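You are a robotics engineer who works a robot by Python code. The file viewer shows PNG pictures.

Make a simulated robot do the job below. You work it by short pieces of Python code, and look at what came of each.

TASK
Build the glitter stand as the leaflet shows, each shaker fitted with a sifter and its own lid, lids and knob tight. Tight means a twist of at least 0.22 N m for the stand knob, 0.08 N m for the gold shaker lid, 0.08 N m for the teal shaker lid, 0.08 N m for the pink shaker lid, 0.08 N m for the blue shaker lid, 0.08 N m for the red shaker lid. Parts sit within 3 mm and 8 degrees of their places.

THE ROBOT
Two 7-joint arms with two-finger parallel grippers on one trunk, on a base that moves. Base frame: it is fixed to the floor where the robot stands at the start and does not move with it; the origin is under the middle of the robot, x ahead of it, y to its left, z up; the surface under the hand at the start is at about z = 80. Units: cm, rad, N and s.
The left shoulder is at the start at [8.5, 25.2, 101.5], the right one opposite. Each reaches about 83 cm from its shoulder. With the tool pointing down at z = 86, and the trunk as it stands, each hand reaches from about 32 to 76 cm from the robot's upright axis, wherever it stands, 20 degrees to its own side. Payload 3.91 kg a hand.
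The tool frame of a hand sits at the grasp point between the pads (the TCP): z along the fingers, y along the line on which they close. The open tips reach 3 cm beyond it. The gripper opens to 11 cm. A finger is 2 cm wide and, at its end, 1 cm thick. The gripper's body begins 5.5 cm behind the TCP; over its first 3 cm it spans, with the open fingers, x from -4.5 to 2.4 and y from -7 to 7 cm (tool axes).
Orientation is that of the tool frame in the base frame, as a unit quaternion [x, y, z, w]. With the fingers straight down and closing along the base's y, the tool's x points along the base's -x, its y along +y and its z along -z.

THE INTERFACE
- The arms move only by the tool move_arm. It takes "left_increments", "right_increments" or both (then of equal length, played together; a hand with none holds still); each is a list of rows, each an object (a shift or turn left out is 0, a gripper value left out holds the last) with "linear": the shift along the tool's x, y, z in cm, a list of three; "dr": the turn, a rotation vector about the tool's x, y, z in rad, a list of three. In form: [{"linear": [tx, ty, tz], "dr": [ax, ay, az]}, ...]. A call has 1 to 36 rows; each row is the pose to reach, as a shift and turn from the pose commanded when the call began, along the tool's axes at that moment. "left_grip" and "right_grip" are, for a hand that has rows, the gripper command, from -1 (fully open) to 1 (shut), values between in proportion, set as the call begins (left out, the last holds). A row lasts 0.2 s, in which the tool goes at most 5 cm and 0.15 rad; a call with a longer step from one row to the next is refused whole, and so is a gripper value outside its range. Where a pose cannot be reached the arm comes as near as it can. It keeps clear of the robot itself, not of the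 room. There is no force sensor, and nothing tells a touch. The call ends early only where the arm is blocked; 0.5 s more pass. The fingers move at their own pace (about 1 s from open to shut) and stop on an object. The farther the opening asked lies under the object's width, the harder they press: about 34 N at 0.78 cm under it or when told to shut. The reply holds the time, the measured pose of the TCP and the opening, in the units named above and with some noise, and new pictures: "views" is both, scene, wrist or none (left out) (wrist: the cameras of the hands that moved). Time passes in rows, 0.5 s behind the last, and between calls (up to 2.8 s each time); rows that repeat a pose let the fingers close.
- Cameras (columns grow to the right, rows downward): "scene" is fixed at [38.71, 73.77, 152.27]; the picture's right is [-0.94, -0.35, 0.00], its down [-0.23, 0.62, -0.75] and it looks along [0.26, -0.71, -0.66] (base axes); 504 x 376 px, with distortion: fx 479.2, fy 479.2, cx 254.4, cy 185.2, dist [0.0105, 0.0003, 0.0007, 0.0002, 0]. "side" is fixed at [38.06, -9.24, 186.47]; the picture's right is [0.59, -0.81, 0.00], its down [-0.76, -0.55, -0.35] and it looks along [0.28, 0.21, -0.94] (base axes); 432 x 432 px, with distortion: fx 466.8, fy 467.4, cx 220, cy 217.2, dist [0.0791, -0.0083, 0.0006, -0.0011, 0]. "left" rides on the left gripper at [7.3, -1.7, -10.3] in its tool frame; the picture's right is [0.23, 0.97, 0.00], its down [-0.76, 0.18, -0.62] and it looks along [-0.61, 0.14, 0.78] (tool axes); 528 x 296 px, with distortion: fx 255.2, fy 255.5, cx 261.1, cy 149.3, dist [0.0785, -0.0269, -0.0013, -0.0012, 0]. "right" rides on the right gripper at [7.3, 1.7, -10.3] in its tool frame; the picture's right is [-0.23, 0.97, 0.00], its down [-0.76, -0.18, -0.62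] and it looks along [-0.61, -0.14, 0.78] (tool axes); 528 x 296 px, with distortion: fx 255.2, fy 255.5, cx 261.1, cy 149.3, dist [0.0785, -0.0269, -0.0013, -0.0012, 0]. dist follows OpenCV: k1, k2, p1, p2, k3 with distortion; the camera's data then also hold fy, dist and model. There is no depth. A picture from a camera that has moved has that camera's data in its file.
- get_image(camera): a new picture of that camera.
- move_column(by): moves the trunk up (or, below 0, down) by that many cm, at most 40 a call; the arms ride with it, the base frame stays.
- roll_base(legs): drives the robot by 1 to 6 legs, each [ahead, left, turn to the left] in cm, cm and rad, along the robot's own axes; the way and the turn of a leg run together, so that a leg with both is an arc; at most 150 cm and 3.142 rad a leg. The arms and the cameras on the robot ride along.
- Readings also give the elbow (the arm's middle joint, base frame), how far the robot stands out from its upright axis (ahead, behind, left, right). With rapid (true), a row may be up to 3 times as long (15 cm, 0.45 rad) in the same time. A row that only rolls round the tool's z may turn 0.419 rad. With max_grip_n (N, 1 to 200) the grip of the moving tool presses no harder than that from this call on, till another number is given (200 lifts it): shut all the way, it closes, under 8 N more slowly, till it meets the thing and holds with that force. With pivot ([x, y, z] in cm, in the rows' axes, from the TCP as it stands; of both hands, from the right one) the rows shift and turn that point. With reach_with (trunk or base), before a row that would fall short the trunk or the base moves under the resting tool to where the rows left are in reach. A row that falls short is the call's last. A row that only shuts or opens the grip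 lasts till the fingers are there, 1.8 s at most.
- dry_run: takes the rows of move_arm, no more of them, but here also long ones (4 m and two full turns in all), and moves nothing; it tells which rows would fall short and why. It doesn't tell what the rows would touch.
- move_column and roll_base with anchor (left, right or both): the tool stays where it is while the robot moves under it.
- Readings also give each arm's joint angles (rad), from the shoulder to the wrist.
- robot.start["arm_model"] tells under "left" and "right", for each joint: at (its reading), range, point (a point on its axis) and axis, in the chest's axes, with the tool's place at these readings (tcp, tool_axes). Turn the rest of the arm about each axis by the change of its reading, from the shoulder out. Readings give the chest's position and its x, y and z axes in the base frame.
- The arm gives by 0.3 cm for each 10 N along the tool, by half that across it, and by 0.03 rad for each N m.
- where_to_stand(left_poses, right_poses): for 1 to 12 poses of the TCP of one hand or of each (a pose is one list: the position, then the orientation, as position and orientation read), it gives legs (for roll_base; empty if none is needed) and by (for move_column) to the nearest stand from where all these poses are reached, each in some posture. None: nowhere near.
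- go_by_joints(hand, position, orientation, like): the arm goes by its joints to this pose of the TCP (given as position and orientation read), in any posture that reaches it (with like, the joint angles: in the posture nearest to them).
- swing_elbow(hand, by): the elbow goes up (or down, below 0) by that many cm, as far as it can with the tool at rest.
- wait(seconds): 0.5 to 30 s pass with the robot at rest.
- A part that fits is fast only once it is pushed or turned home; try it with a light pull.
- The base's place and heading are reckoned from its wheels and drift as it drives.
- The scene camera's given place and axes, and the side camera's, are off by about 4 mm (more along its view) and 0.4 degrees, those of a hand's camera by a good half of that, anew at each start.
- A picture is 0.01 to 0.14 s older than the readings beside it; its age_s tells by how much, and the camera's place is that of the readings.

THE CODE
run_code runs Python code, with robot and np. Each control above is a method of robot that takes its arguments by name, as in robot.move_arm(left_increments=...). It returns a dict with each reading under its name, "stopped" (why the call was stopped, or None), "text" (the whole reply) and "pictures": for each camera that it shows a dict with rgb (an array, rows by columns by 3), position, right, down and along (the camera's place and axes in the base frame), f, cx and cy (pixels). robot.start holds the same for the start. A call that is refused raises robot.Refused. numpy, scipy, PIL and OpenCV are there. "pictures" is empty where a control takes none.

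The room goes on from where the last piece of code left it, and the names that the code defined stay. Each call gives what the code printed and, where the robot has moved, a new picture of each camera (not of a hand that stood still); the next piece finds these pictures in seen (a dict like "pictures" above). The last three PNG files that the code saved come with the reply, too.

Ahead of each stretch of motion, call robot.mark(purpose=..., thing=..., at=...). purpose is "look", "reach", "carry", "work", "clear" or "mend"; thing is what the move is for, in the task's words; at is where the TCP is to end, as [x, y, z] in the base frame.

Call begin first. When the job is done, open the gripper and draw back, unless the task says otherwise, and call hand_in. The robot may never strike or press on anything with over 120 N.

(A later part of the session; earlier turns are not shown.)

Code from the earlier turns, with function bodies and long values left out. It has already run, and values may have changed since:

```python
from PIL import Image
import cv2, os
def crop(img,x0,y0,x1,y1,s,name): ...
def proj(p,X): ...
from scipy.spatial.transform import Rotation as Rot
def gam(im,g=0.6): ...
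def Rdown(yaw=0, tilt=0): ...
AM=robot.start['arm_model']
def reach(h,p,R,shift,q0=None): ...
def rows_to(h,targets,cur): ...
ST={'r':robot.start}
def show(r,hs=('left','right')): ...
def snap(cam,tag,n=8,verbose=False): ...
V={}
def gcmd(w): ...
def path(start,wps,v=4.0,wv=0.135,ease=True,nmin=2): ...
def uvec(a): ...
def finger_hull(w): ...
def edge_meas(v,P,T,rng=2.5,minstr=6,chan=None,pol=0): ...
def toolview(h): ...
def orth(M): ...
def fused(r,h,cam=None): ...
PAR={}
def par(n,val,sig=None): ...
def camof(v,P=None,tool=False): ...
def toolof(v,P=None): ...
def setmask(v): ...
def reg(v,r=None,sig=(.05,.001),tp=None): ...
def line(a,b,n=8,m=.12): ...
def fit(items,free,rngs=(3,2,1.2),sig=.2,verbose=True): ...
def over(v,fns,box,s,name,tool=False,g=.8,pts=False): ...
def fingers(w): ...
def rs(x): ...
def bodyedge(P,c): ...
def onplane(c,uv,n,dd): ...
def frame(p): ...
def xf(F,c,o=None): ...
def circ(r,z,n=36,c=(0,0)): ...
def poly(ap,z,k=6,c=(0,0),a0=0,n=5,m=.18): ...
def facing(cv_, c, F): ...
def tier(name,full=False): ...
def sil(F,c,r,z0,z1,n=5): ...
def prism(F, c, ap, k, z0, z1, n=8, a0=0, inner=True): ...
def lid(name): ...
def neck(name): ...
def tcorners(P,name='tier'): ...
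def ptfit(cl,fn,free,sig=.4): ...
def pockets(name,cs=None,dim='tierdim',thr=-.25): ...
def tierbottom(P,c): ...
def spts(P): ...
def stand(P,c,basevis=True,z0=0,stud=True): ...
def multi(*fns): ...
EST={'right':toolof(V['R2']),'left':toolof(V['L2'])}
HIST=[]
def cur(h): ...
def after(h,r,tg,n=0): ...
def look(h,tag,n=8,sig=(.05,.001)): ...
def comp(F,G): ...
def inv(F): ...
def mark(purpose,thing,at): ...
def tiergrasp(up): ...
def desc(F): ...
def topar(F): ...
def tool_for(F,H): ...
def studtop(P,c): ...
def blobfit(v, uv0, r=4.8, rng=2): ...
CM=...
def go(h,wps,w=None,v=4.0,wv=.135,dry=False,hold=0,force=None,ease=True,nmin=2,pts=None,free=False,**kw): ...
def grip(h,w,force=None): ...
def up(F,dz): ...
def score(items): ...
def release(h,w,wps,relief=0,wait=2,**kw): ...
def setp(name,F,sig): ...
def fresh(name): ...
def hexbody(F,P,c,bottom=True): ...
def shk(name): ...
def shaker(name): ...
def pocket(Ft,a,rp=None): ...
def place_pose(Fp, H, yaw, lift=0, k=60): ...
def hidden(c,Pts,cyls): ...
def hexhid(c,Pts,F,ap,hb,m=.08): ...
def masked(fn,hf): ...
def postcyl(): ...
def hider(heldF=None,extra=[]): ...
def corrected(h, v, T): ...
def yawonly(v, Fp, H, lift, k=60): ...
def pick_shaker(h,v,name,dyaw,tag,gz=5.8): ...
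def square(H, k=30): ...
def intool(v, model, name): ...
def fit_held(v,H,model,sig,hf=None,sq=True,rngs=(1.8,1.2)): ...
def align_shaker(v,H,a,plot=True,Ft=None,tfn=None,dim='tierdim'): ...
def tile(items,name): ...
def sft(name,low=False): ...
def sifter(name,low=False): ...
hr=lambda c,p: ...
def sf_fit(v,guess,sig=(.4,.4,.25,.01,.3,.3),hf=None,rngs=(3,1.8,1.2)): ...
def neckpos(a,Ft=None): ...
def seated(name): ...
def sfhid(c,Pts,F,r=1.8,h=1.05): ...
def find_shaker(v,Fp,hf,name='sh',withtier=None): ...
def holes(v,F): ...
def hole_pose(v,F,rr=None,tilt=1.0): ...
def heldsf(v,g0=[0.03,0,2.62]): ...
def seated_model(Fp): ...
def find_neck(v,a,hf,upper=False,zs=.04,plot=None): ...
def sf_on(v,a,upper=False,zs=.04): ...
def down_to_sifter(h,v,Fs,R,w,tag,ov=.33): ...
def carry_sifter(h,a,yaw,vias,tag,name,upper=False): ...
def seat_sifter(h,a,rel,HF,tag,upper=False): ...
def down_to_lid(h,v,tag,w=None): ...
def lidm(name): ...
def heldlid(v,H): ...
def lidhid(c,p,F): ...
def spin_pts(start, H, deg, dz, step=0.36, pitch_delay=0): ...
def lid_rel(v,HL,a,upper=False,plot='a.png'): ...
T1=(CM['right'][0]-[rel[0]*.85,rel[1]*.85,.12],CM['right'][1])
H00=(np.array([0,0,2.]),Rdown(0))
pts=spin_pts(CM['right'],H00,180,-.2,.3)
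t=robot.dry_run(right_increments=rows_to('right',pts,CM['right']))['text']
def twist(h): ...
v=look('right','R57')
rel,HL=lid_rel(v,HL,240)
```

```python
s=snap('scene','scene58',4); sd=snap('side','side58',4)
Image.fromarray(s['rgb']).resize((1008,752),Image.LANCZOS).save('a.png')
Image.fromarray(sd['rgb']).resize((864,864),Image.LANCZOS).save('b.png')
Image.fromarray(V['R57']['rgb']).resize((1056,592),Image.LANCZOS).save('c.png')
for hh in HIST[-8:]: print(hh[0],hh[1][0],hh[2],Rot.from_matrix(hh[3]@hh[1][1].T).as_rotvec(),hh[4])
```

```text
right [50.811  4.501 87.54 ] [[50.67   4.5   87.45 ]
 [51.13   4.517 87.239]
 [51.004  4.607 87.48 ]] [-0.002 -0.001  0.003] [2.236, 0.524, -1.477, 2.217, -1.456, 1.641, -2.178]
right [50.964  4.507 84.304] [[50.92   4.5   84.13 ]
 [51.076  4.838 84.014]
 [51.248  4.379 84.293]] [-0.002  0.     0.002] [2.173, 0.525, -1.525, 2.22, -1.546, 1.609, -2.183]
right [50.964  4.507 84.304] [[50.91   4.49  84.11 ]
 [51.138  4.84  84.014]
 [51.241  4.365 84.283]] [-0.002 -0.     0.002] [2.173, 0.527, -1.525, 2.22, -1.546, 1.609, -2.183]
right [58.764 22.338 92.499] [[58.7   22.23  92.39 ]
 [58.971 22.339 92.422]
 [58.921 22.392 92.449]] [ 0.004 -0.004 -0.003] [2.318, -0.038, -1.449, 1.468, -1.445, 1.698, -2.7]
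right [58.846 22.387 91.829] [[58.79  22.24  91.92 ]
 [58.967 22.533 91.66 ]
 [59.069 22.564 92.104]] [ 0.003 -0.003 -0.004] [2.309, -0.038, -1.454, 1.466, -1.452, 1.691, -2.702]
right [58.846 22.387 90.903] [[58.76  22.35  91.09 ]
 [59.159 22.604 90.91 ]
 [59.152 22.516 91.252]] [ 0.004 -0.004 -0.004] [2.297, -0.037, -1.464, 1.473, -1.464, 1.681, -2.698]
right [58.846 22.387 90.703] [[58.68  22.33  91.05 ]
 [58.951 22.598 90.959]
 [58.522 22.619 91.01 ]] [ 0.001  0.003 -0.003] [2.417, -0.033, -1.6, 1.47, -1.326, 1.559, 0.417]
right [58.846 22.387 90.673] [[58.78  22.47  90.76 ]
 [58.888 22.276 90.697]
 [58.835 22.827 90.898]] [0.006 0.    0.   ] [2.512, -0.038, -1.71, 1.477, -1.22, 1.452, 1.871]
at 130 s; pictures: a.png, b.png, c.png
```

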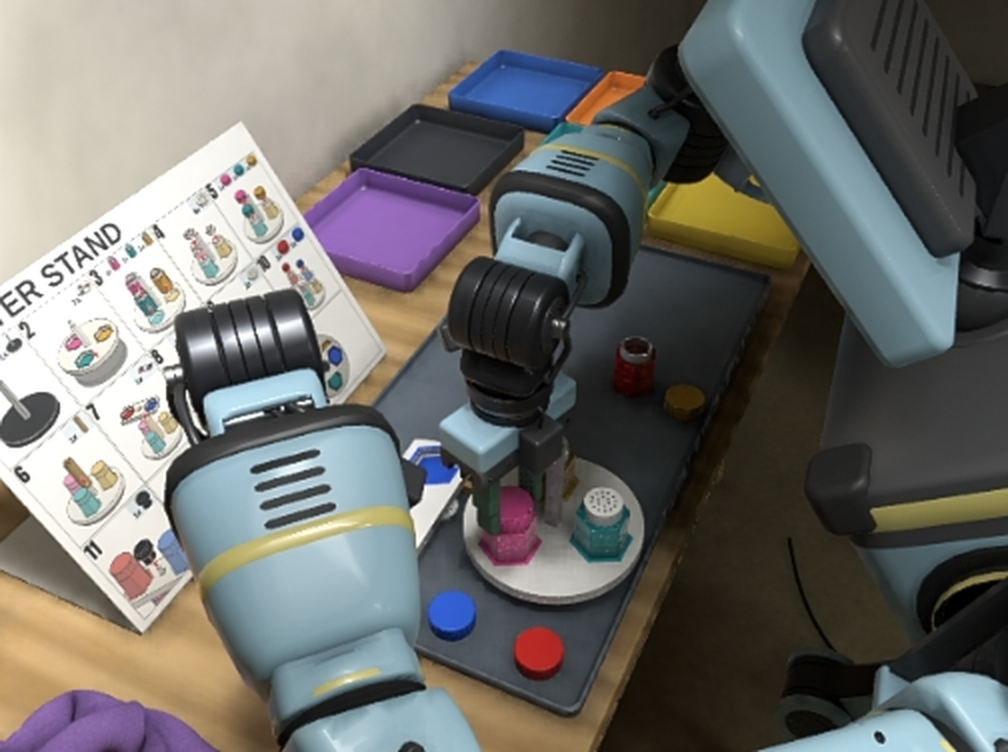

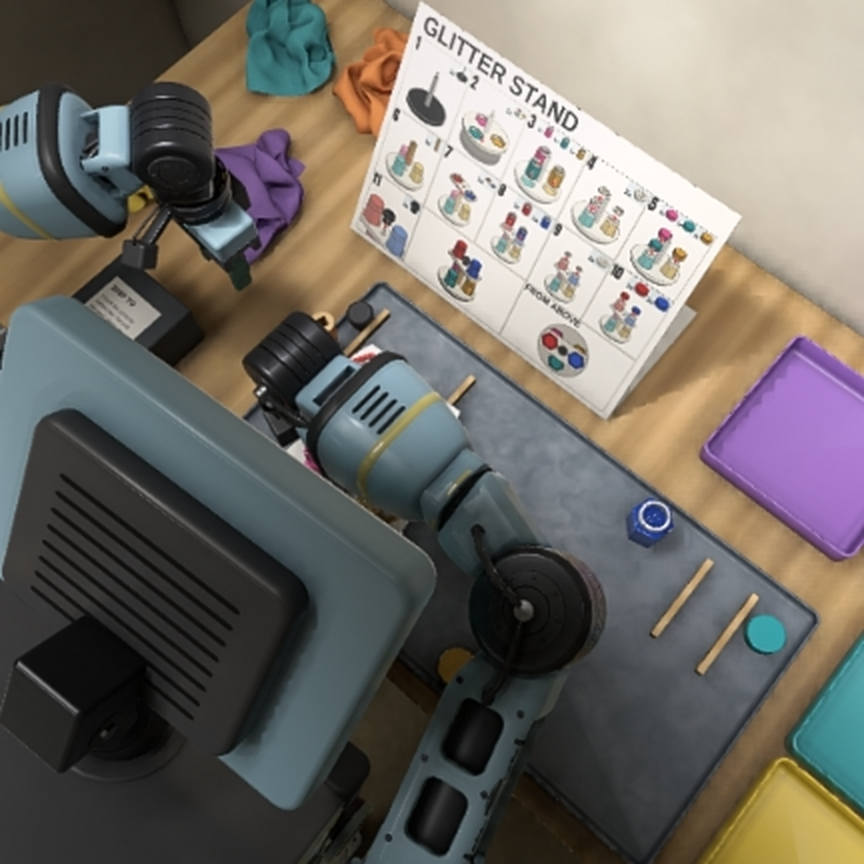

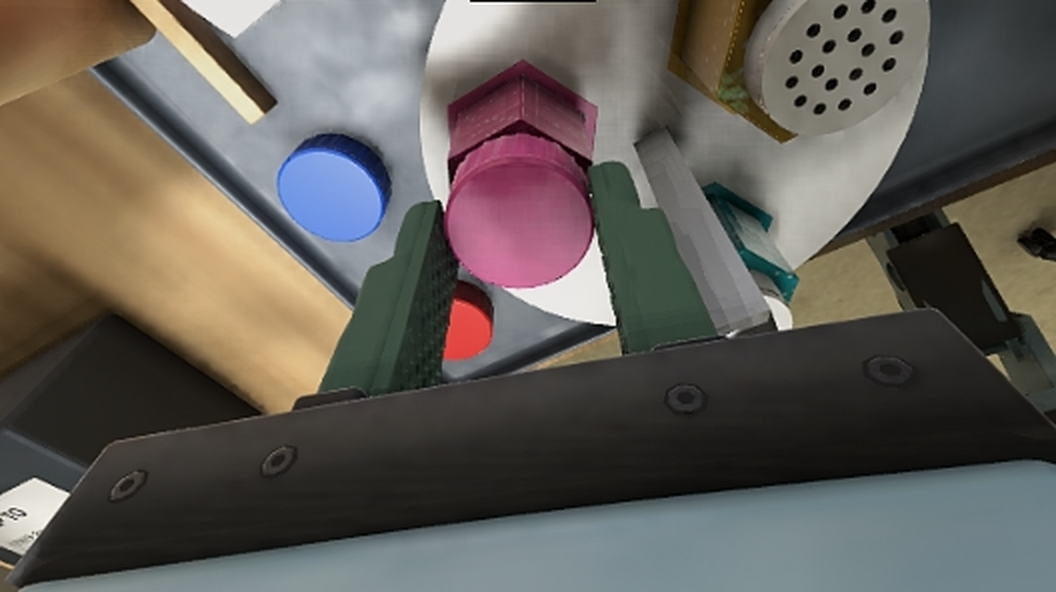

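```python
mark('work','pink shaker lid',CM['right'][0])
go('right',None,pts=spin_pts(CM['right'],H00,28,-.02,step=.25),rapid=True)
print('twist',twist('right'))
v=look('right','R58'); rel,HL=lid_rel(v,HL,240)
Image.fromarray(v['rgb']).resize((1056,592),Image.LANCZOS).save('b.png')
```

```text
t=130.9 right rows=3 p=[59.118 22.578 90.772] w=4.13 err=[0.273 0.192 0.119] rot=[ 0.003 -0.002 -0.001] q=[2.548, -0.047, -1.754, 1.473, -1.18, 1.417, 2.346] chest=[19.73, 13.02, 103.07]
twist -0.0007668883750197613
   R58: n=50 med|e|=0.13 >0.6:0.04
   ih [-0.007 -0.013 -1.97   0.     0.     0.083] +- [0.013 0.007 0.025 0.01  0.05  0.249]
 lid in tool [ 0.007 -0.013  1.97 ] [-0.001 -0.    -1.   ]
   R58: n=18 med|e|=0.10 >0.6:0.06
   R58: n=6 med|e|=0.14 >0.6:0.33
   tv [ 55.831  18.537  83.308 173.209   0.009   0.002] +- [0.018 0.013 0.047 0.118 0.099 0.098]
   so [ 0.001 -0.     0.    -0.125] +- [0.028 0.026 0.038 0.851]
rel [0.435 0.212 0.664] lid top above tier 5.494876717459036 tier [ 55.831  18.537  83.308 173.209]
at 131 s; pictures: scene, right, side, a.png, b.png
```

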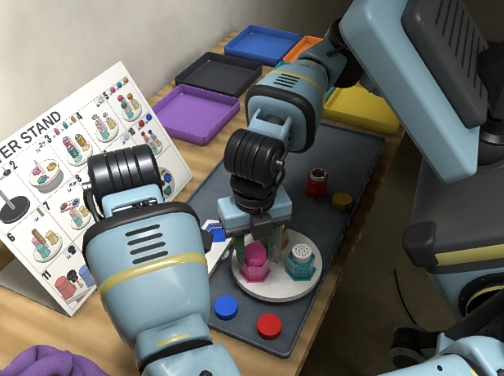

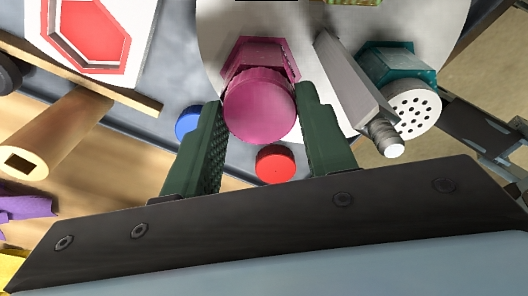

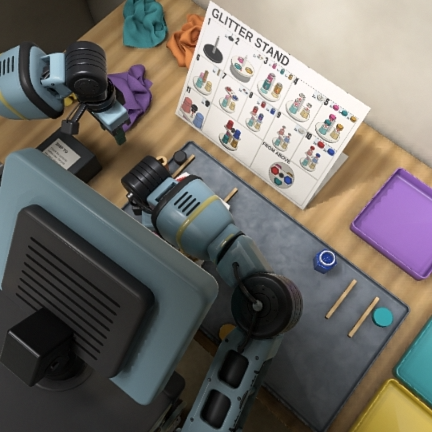

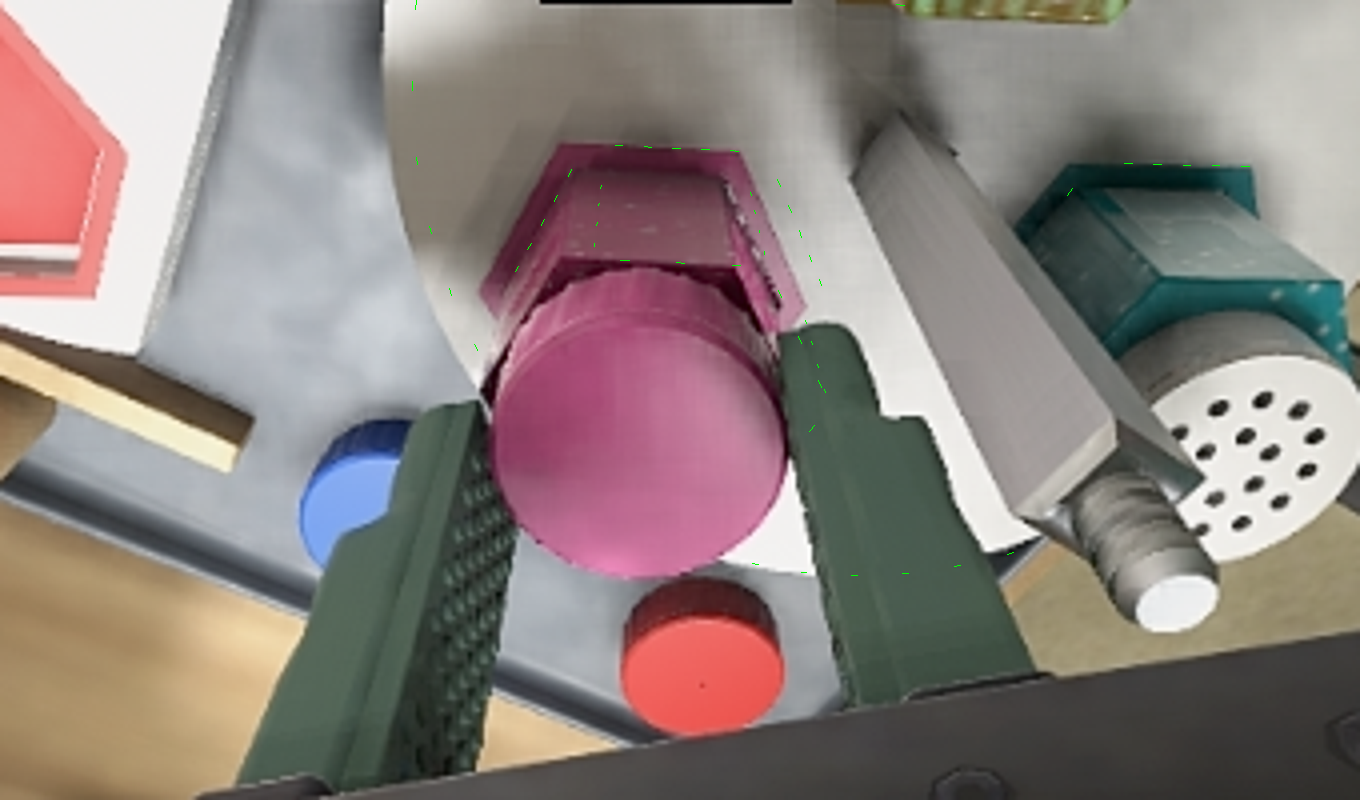

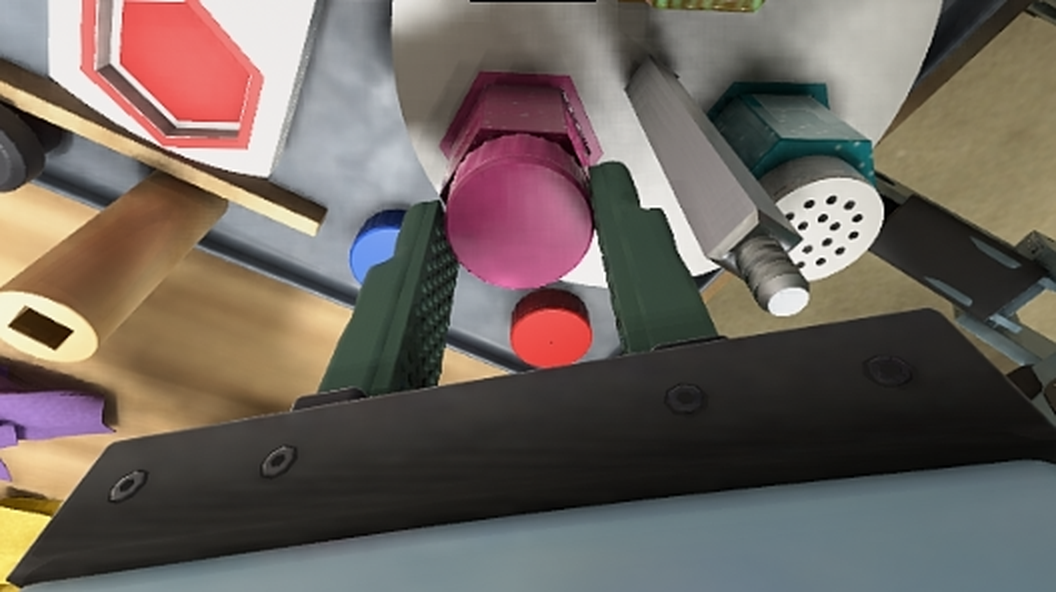

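```python
def tier_from_lid(v,HL,a,name='tier'):
    Fl=comp(toolof(v),HL); N=neckpos(a,frame(PAR[name])); PAR[name][:2]+=Fl[0][:2]-N[:2]
tier_from_lid(v,HL,240)
rel,HL=lid_rel(v,HL,240)
for t in ['R55','R56','R57']:
    vv=V[t]; print(t,toolof(vv)[0])
```

```text
R58: n=50 med|e|=0.13 >0.6:0.04
   ih [-0.008 -0.013 -1.966  0.     0.     0.088] +- [0.013 0.007 0.025 0.01  0.05  0.249]
 lid in tool [ 0.008 -0.013  1.966] [-0.002 -0.    -1.   ]
   R58: n=32 med|e|=0.08 >0.6:0.00
   R58: n=17 med|e|=0.27 >0.6:0.12
   tv [ 56.242  18.704  83.321 173.097   0.002  -0.002] +- [0.009 0.009 0.02  0.107 0.093 0.093]
   so [-0.013 -0.011 -0.001 -0.019] +- [0.016 0.022 0.038 0.495]
rel [0.002 0.039 0.655] lid top above tier 5.485127236563244 tier [ 56.242  18.704  83.321 173.097]
R55 [59.024 22.49  91.084]
R56 [58.717 22.516 91.006]
R57 [58.834 22.524 90.785]
at 131 s; pictures: a.png
```

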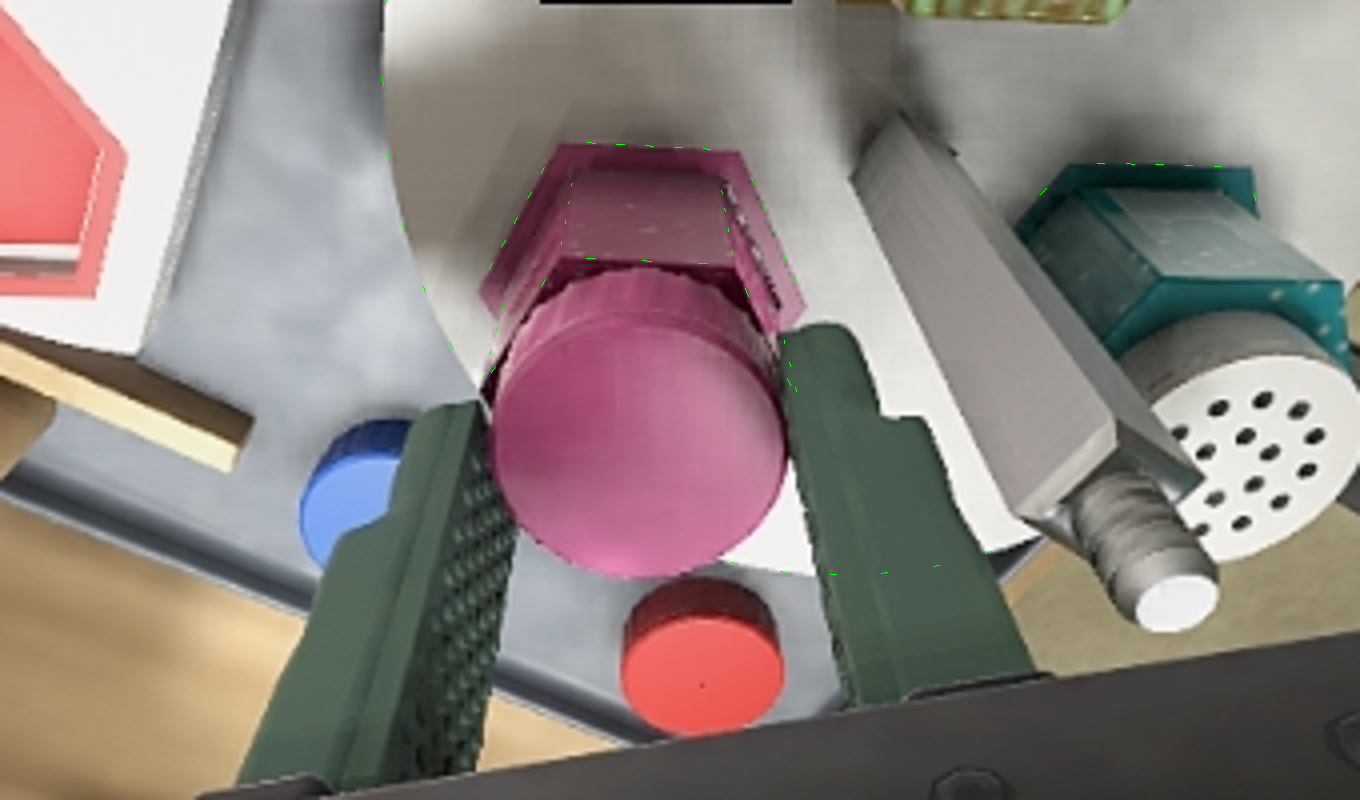

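```python
def knurl(v,H,z=-.55,r=None,a0=-70,a1=70):
    c=camof(v,tool=True); r=r or PAR['liddim'][0]
    a=np.radians(np.arange(a0,a1,.25)); zs=np.linspace(.25,1.3,22)
    X=np.array([[H[0][0]+r*np.cos(t),H[0][1]+r*np.sin(t),H[0][2]+z_] for z_ in zs for t in a])
    uv=proj(c,X).astype(np.float32).reshape(len(zs),len(a),2)
    return cv2.remap(v['f32'],uv[...,0],uv[...,1],cv2.INTER_CUBIC)
ims=[cv2.resize(knurl(V[t],HL),None,fx=2,fy=5) for t in ['R53','R55','R56','R57','R58']]
o=np.vstack([np.clip((i-i.mean())*2+128,0,255) for i in ims]).astype(np.uint8); Image.fromarray(o).save('a.png')
Image.fromarray(np.hstack([cv2.resize(V[t]['rgb'][55:150,215:305],None,fx=5,fy=5,interpolation=cv2.INTER_CUBIC) for t in ['R56','R57','R58']])).save('b.png')
```

```text
at 131 s; pictures: a.png, b.png
```

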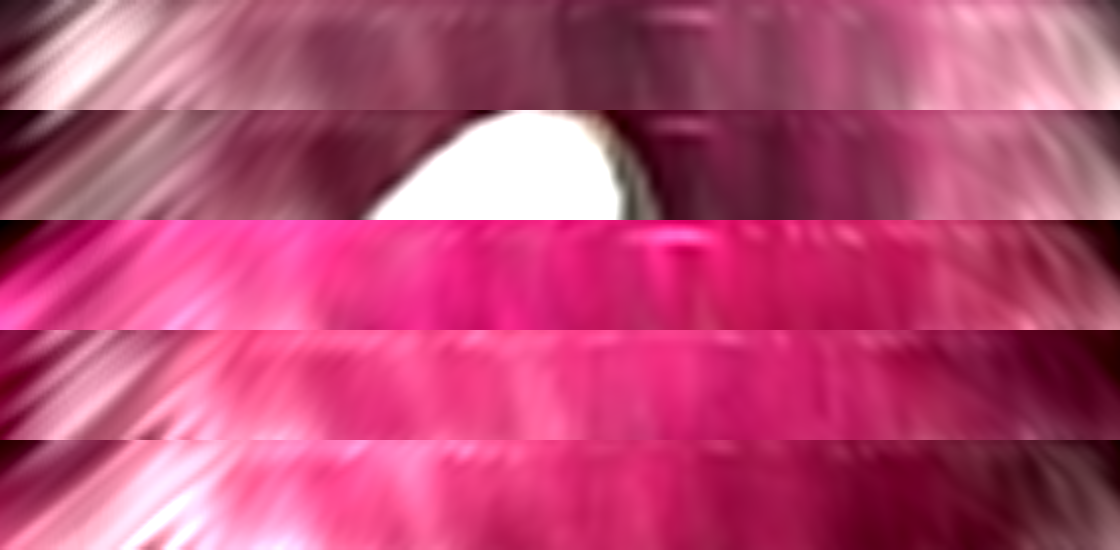

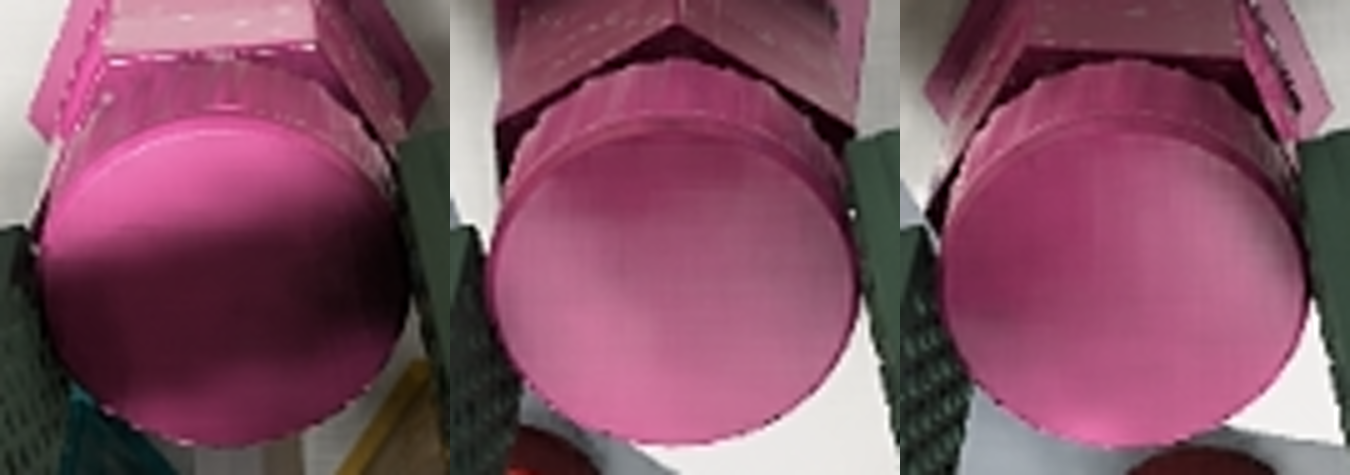

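```python
print(ST['r']["right joints allow a turn about the tool's z of"],AM['right']['range'])
go('right',None,pts=spin_pts(CM['right'],H00,37.5,-.03,step=.3),rapid=True)
print('twist',twist('right'))
v=look('right','R59'); tier_from_lid(v,HL,240); rel,HL=lid_rel(v,HL,240)
Image.fromarray(np.hstack([cv2.resize(V[t]['rgb'][55:150,215:305],None,fx=5,fy=5,interpolation=cv2.INTER_CUBIC) for t in ['R57','R58','R59']])).save('b.png')
```

```text
[0.698, -5.411] [[-1.15192, 2.96706], [-0.40143, 2.56563], [-2.56563, 2.56563], [0.03491, 2.51327], [-2.86234, 2.86234], [-2.00713, 2.00713], [-3.00197, 3.00197]]
t=132.0 right rows=4 p=[59.049 22.544 90.834] w=4.13 err=[0.204 0.157 0.21 ] rot=[-0.    -0.001 -0.   ] q=[2.602, -0.061, -1.817, 1.47, -1.114, 1.365, 2.974] chest=[19.74, 13.03, 103.07]
twist -0.00027908536907411517
   R59: n=49 med|e|=0.21 >0.6:0.02
   ih [ 0.    -0.01  -1.988 -0.    -0.     0.124] +- [0.014 0.008 0.029 0.01  0.05  0.25 ]
 lid in tool [-0.    -0.01   1.988] [-0.002  0.    -1.   ]
   R59: n=22 med|e|=0.06 >0.6:0.00
   R59: n=14 med|e|=0.37 >0.6:0.07
   tv [ 56.146  18.65   83.417 173.099  -0.013  -0.   ] +- [0.012 0.014 0.028 0.197 0.098 0.095]
   so [-0.016 -0.004  0.011 -1.495] +- [0.022 0.026 0.038 0.563]
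rel [0.021 0.057 0.588] lid top above tier 5.428382395282327 tier [ 56.146  18.65   83.417 173.099]
at 132 s; pictures: scene, right, side, a.png, b.png
```

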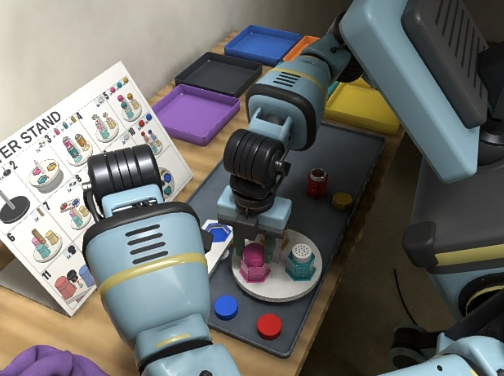

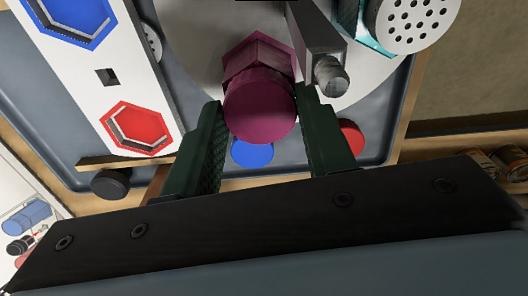

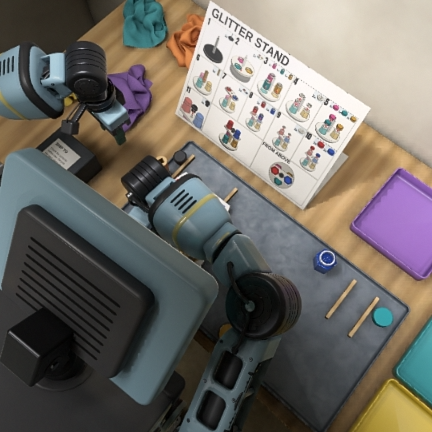

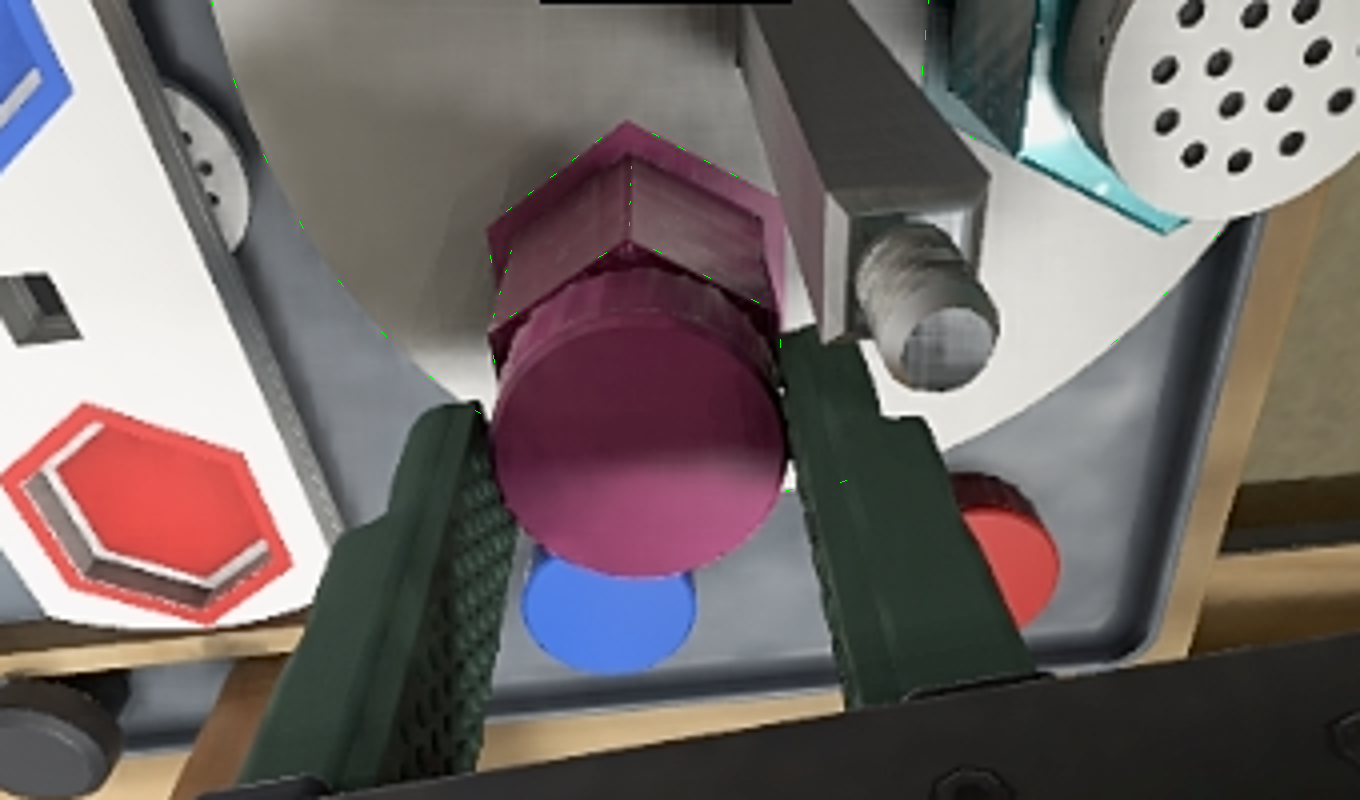

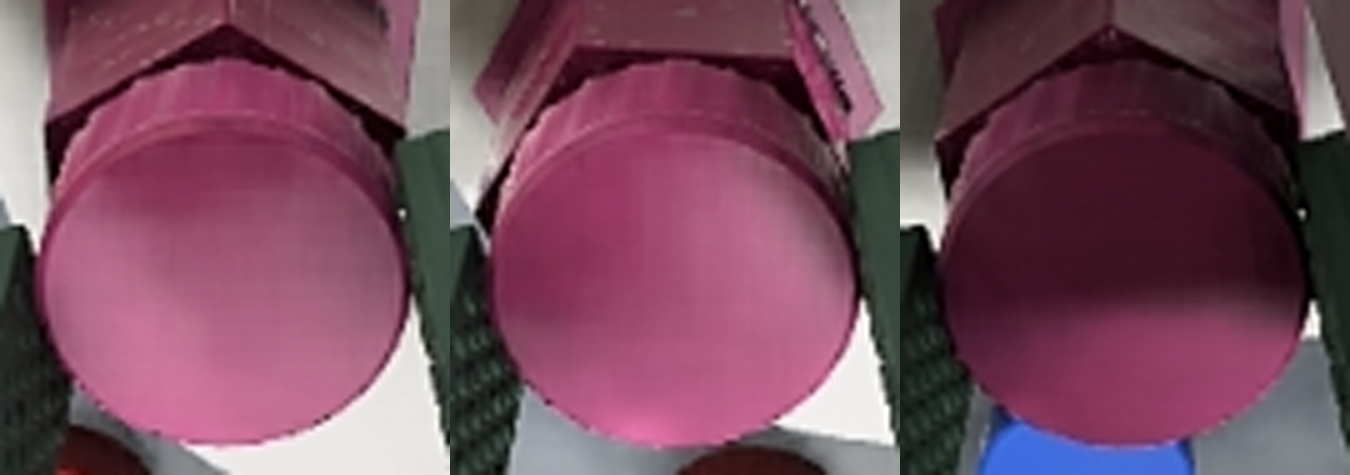

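```python
PAR['tier'][:]=[56.0,18.58,83.35,173.15,0,0]
def yawof(R): 
    x=-R[:,0]; return np.degrees(np.arctan2(x[1],x[0]))
def rewind(h,deg,outv,lift=1.4,w=4.8,out=.5):
    # open, rise just above the lid, wind the wrist back (ccw) and come down again
    st=CM[h]; o=np.array([*outv[:2],0])*out; pts=[st,st]
    n=int(np.ceil(np.radians(deg)/.40))+1; wg=np.ones(n); wg[0]=wg[-1]=.5; s=np.cumsum(wg)/wg.sum()
    pts+=[(st[0]+[0,0,lift*.8],st[1])]
    for i,u in enumerate(s):
        k=1 if i<n-1 else 0
        pts.append((st[0]+[0,0,lift]+o*k*(1 if 0<i<n-2 else .6),Rot.from_euler('z',deg*u,degrees=True).as_matrix()@st[1]))
    return go(h,None,pts=pts,w=w,rapid=True)
mark('reach','pink shaker lid',CM['right'][0])
rewind('right',141,uvec(53.2))
v=look('right','R60')
def lid_on(v,a,upper=False,z=.58,plot='a.png'):
    N=neckpos(a,frame(PAR['utier' if upper else 'tier']))
    par('lv',[*(N+[0,0,z]),0,0,0],[.5,.5,.25,.01,.3,.3])
    fn=lidm('lv') if upper else masked(lidm('lv'),lambda c,p:hidden(c,p,postcyl()))
    fit([(v,fn)],['lv'],(5,3,1.8,1.2)); Fl=frame(PAR['lv']); H=comp(inv(toolof(v)),Fl); print(' lid in tool',H[0])
    nm='utier' if upper else 'tier'; keep=PAR[nm].copy(); PAR[nm][:2]+=Fl[0][:2]-N[:2]
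    Nk=find_neck(v,a,lambda c,p:lidhid(c,p,Fl),upper,plot=plot); PAR[nm]=keep
    print('rel',Fl[0]-Nk[0],'lid top above tier',Fl[0][2]-PAR['tv'][2]); return Fl,H
Fl,H=lid_on(v,240)
print(yawof(CM['right'][1]))
```

```text
t=134.8 right rows=11 p=[58.818 22.467 91.879] w=4.81 err=[-0.028  0.08  -0.144] rot=[-0.002  0.003 -0.002] q=[2.417, -0.035, -1.581, 1.459, -1.325, 1.581, 0.581] chest=[19.72, 13.03, 103.34]
   R60: n=56 med|e|=0.16 >0.6:0.21
   lv [58.831 22.427 88.797  0.    -0.002 -0.011] +- [0.014 0.012 0.033 0.01  0.268 0.267]
 lid in tool [-0.013  0.039  3.082]
   R60: n=35 med|e|=0.10 >0.6:0.00
   R60: n=17 med|e|=0.16 >0.6:0.12
   tv [ 55.929  18.612  83.324 173.333   0.013   0.009] +- [0.009 0.01  0.026 0.153 0.095 0.096]
   so [-0.037  0.036 -0.003  0.76 ] +- [0.02  0.023 0.039 0.501]
rel [0.007 0.012 0.645] lid top above tier 5.472807093272081
-127.50000000000001
at 135 s; pictures: scene, right, side, a.png
```

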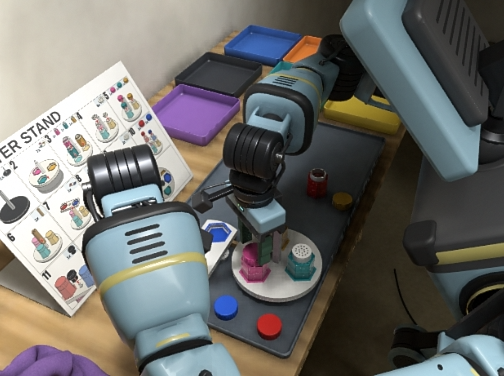

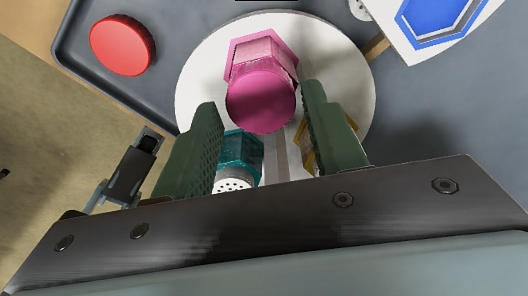

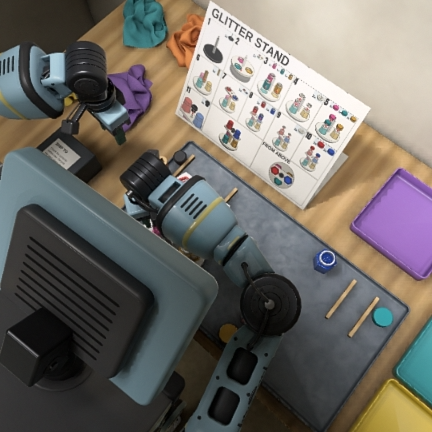

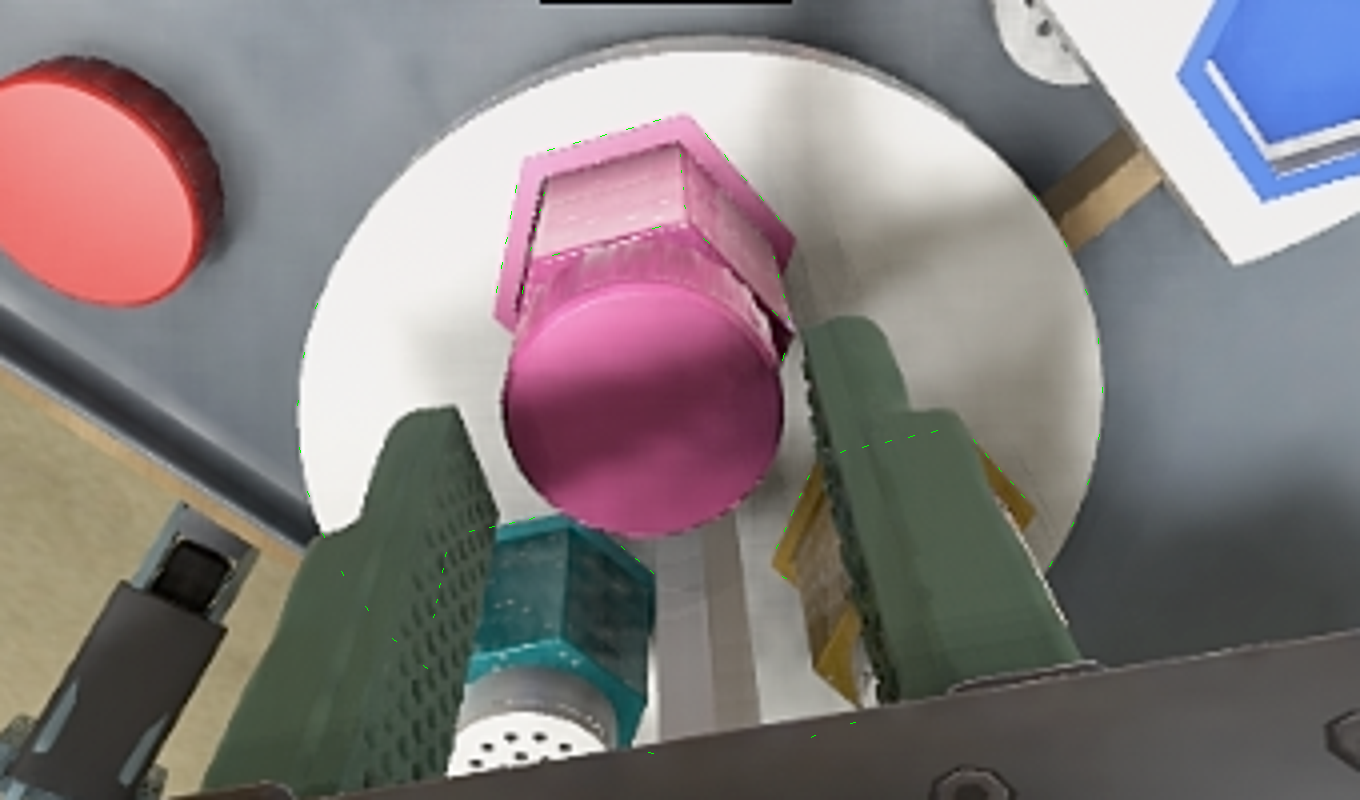

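```python
def regrip(h,v,Fl,force=10,lg=2.0):
    T=Fl[0]+[0,0,lg]; G=(CM[h][0]+T-toolof(v)[0],CM[h][1])
    go(h,[G],v=1.0); grip(h,0,force)
regrip('right',v,Fl)
v=look('right','R61'); print('twist',twist('right'))
mark('work','pink shaker lid',CM['right'][0])
go('right',None,pts=spin_pts(CM['right'],H00,37.5,-.04,step=.25),rapid=True)
print('twist',twist('right'))
v=look('right','R62'); tier_from_lid(v,HL,240); rel,HL=lid_rel(v,HL,240)
Image.fromarray(np.hstack([cv2.resize(V[t]['rgb'][55:150,215:305],None,fx=7,fy=7,interpolation=cv2.INTER_CUBIC) for t in ['R61','R62']])).save('b.png')
```

```text
t=135.8 right rows=3 p=[58.814 22.526 90.857] w=4.81 err=[-0.045  0.179 -0.084] rot=[-0.003  0.003 -0.001] q=[2.402, -0.035, -1.595, 1.468, -1.34, 1.566, 0.583] chest=[19.72, 13.04, 103.34]
t=136.7 right rows=1 p=[58.81  22.429 90.938] w=4.13 err=[-0.049  0.082 -0.003] rot=[-0.003  0.003 -0.001] q=[2.402, -0.035, -1.595, 1.468, -1.339, 1.566, 0.583] chest=[19.72, 13.04, 103.34]
twist -0.0014551384696538383
t=137.9 right rows=4 p=[58.808 22.403 90.856] w=4.13 err=[-0.051  0.056 -0.045] rot=[ 0.002  0.007 -0.001] q=[2.463, -0.033, -1.649, 1.47, -1.274, 1.515, 1.222] chest=[19.86, 13.03, 102.83]
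twist -0.0011767807562057234
   R62: n=45 med|e|=0.23 >0.6:0.09
   ih [ 0.044  0.002 -2.024 -0.     0.002  0.205] +- [0.015 0.008 0.027 0.01  0.05  0.27 ]
 lid in tool [-0.044  0.002  2.024] [-0.004 -0.    -1.   ]
   R62: n=42 med|e|=0.08 >0.6:0.00
   R62: n=16 med|e|=0.38 >0.6:0.19
   tv [ 55.891  18.571  83.385 173.185   0.012   0.013] +- [0.008 0.008 0.019 0.091 0.092 0.091]
   so [-0.037  0.044 -0.002 -0.755] +- [0.025 0.016 0.038 0.561]
rel [-0.043  0.033  0.618] lid top above tier 5.446468323907922 tier [ 55.891  18.571  83.385 173.185]
at 138 s; pictures: scene, right, side, a.png, b.png
```

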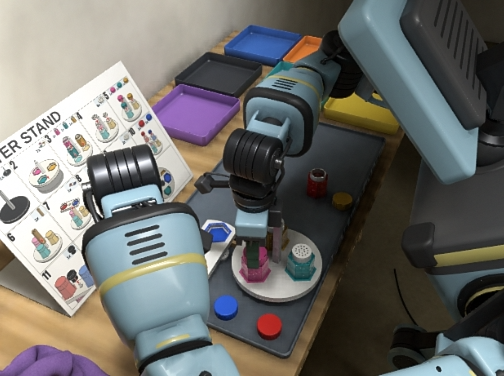

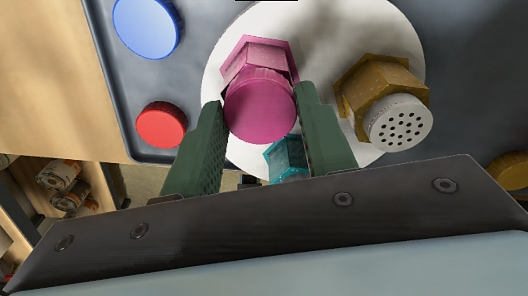

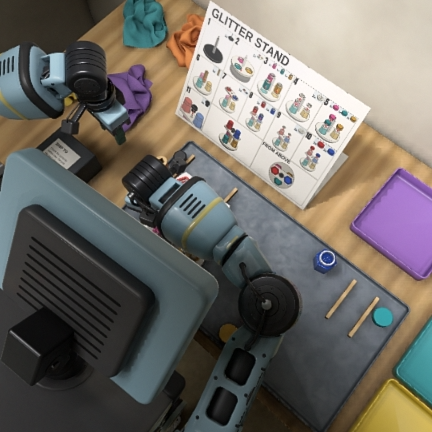

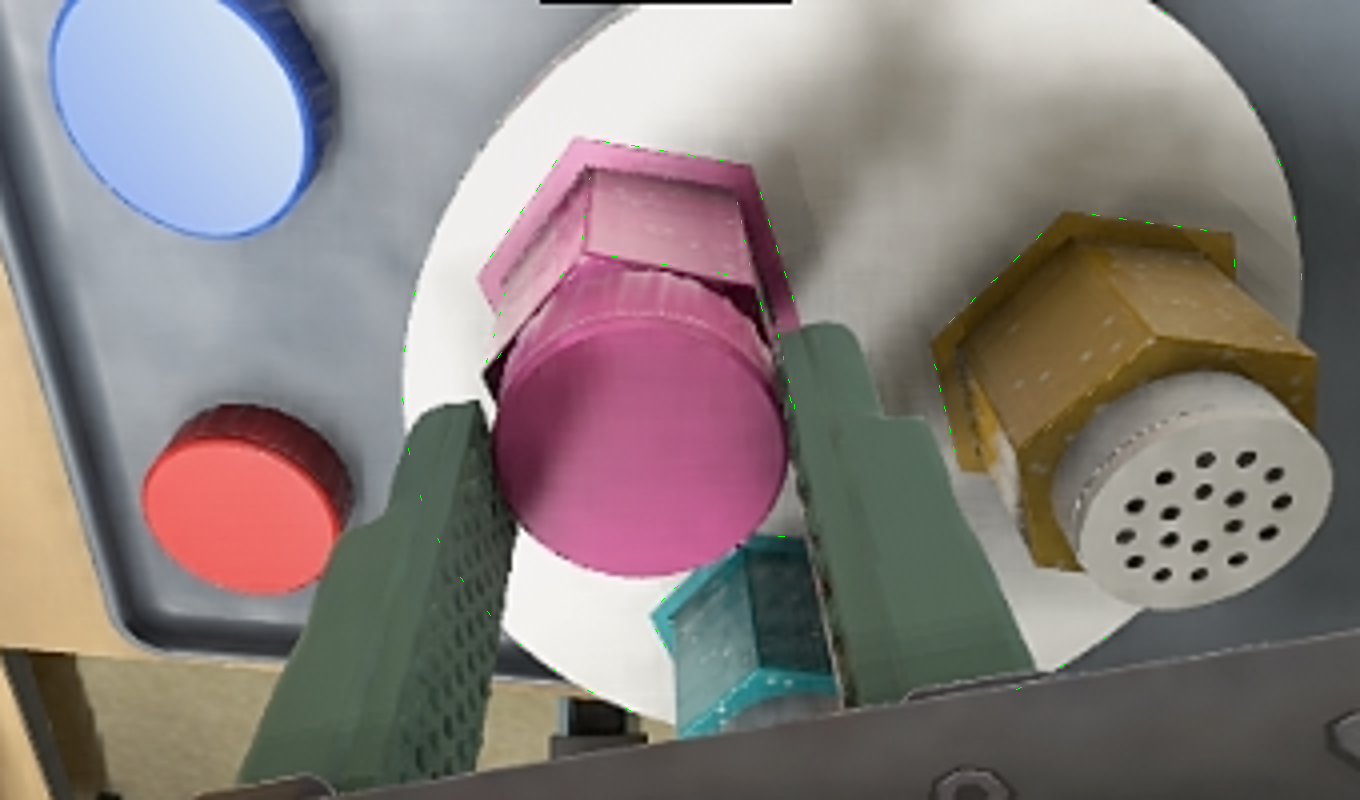

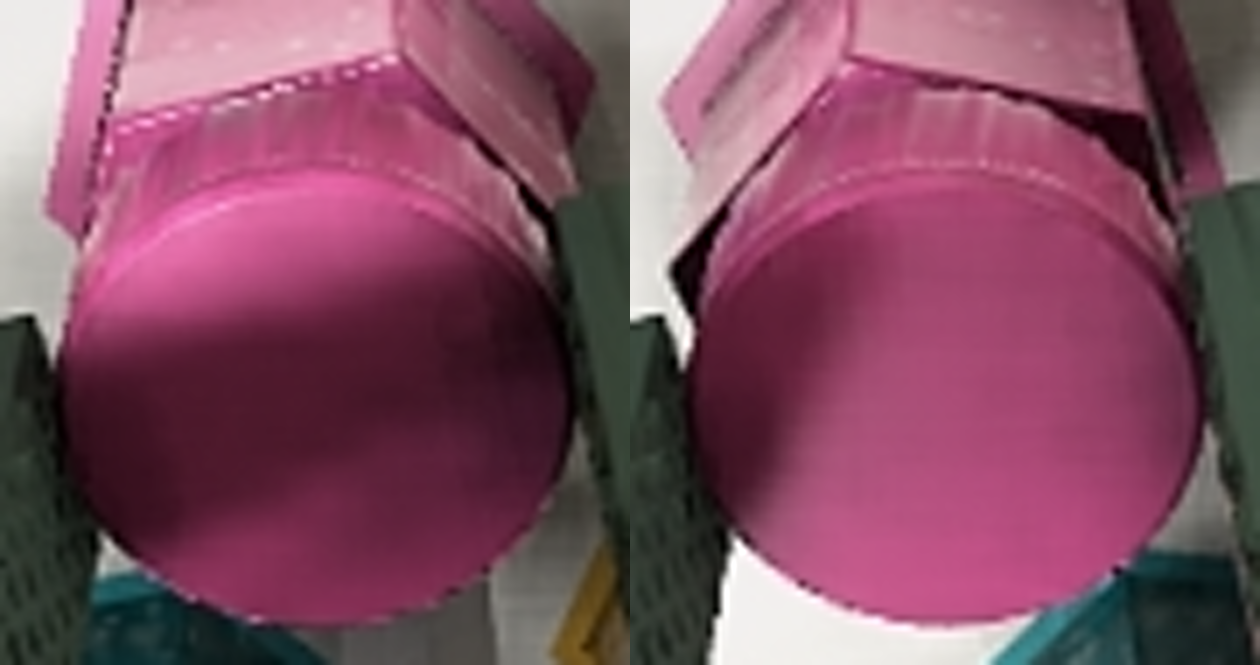

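```python
go('right',None,pts=spin_pts(CM['right'],H00,37.5,-.04,step=.25),rapid=True)
print('twist',twist('right'))
v=look('right','R63'); tier_from_lid(v,HL,240); rel,HL=lid_rel(v,HL,240)
Image.fromarray(np.hstack([cv2.resize(V[t]['rgb'][55:150,215:305],None,fx=7,fy=7,interpolation=cv2.INTER_CUBIC) for t in ['R62','R63']])).save('b.png')
```

```text
t=139.0 right rows=4 p=[58.954 22.511 90.877] w=4.14 err=[0.095 0.164 0.016] rot=[-0.003  0.     0.004] q=[2.503, -0.04, -1.696, 1.47, -1.232, 1.475, 1.861] chest=[19.85, 13.02, 102.84]
twist 0.0038825786206908284
   R63: n=48 med|e|=0.17 >0.6:0.04
   ih [ 0.055 -0.005 -1.982 -0.     0.     0.176] +- [0.014 0.007 0.026 0.01  0.05  0.248]
 lid in tool [-0.055 -0.005  1.982] [-0.003 -0.    -1.   ]
   R63: n=44 med|e|=0.06 >0.6:0.00
   R63: n=14 med|e|=0.22 >0.6:0.43
   tv [ 55.979  18.735  83.438 172.205   0.006  -0.012] +- [0.009 0.006 0.017 0.095 0.083 0.09 ]
   so [ 0.011  0.011 -0.001  0.08 ] +- [0.027 0.019 0.039 0.514]
rel [0.    0.018 0.627] lid top above tier 5.457765792594003 tier [ 55.979  18.735  83.438 172.205]
at 139 s; pictures: scene, right, side, a.png, b.png
```

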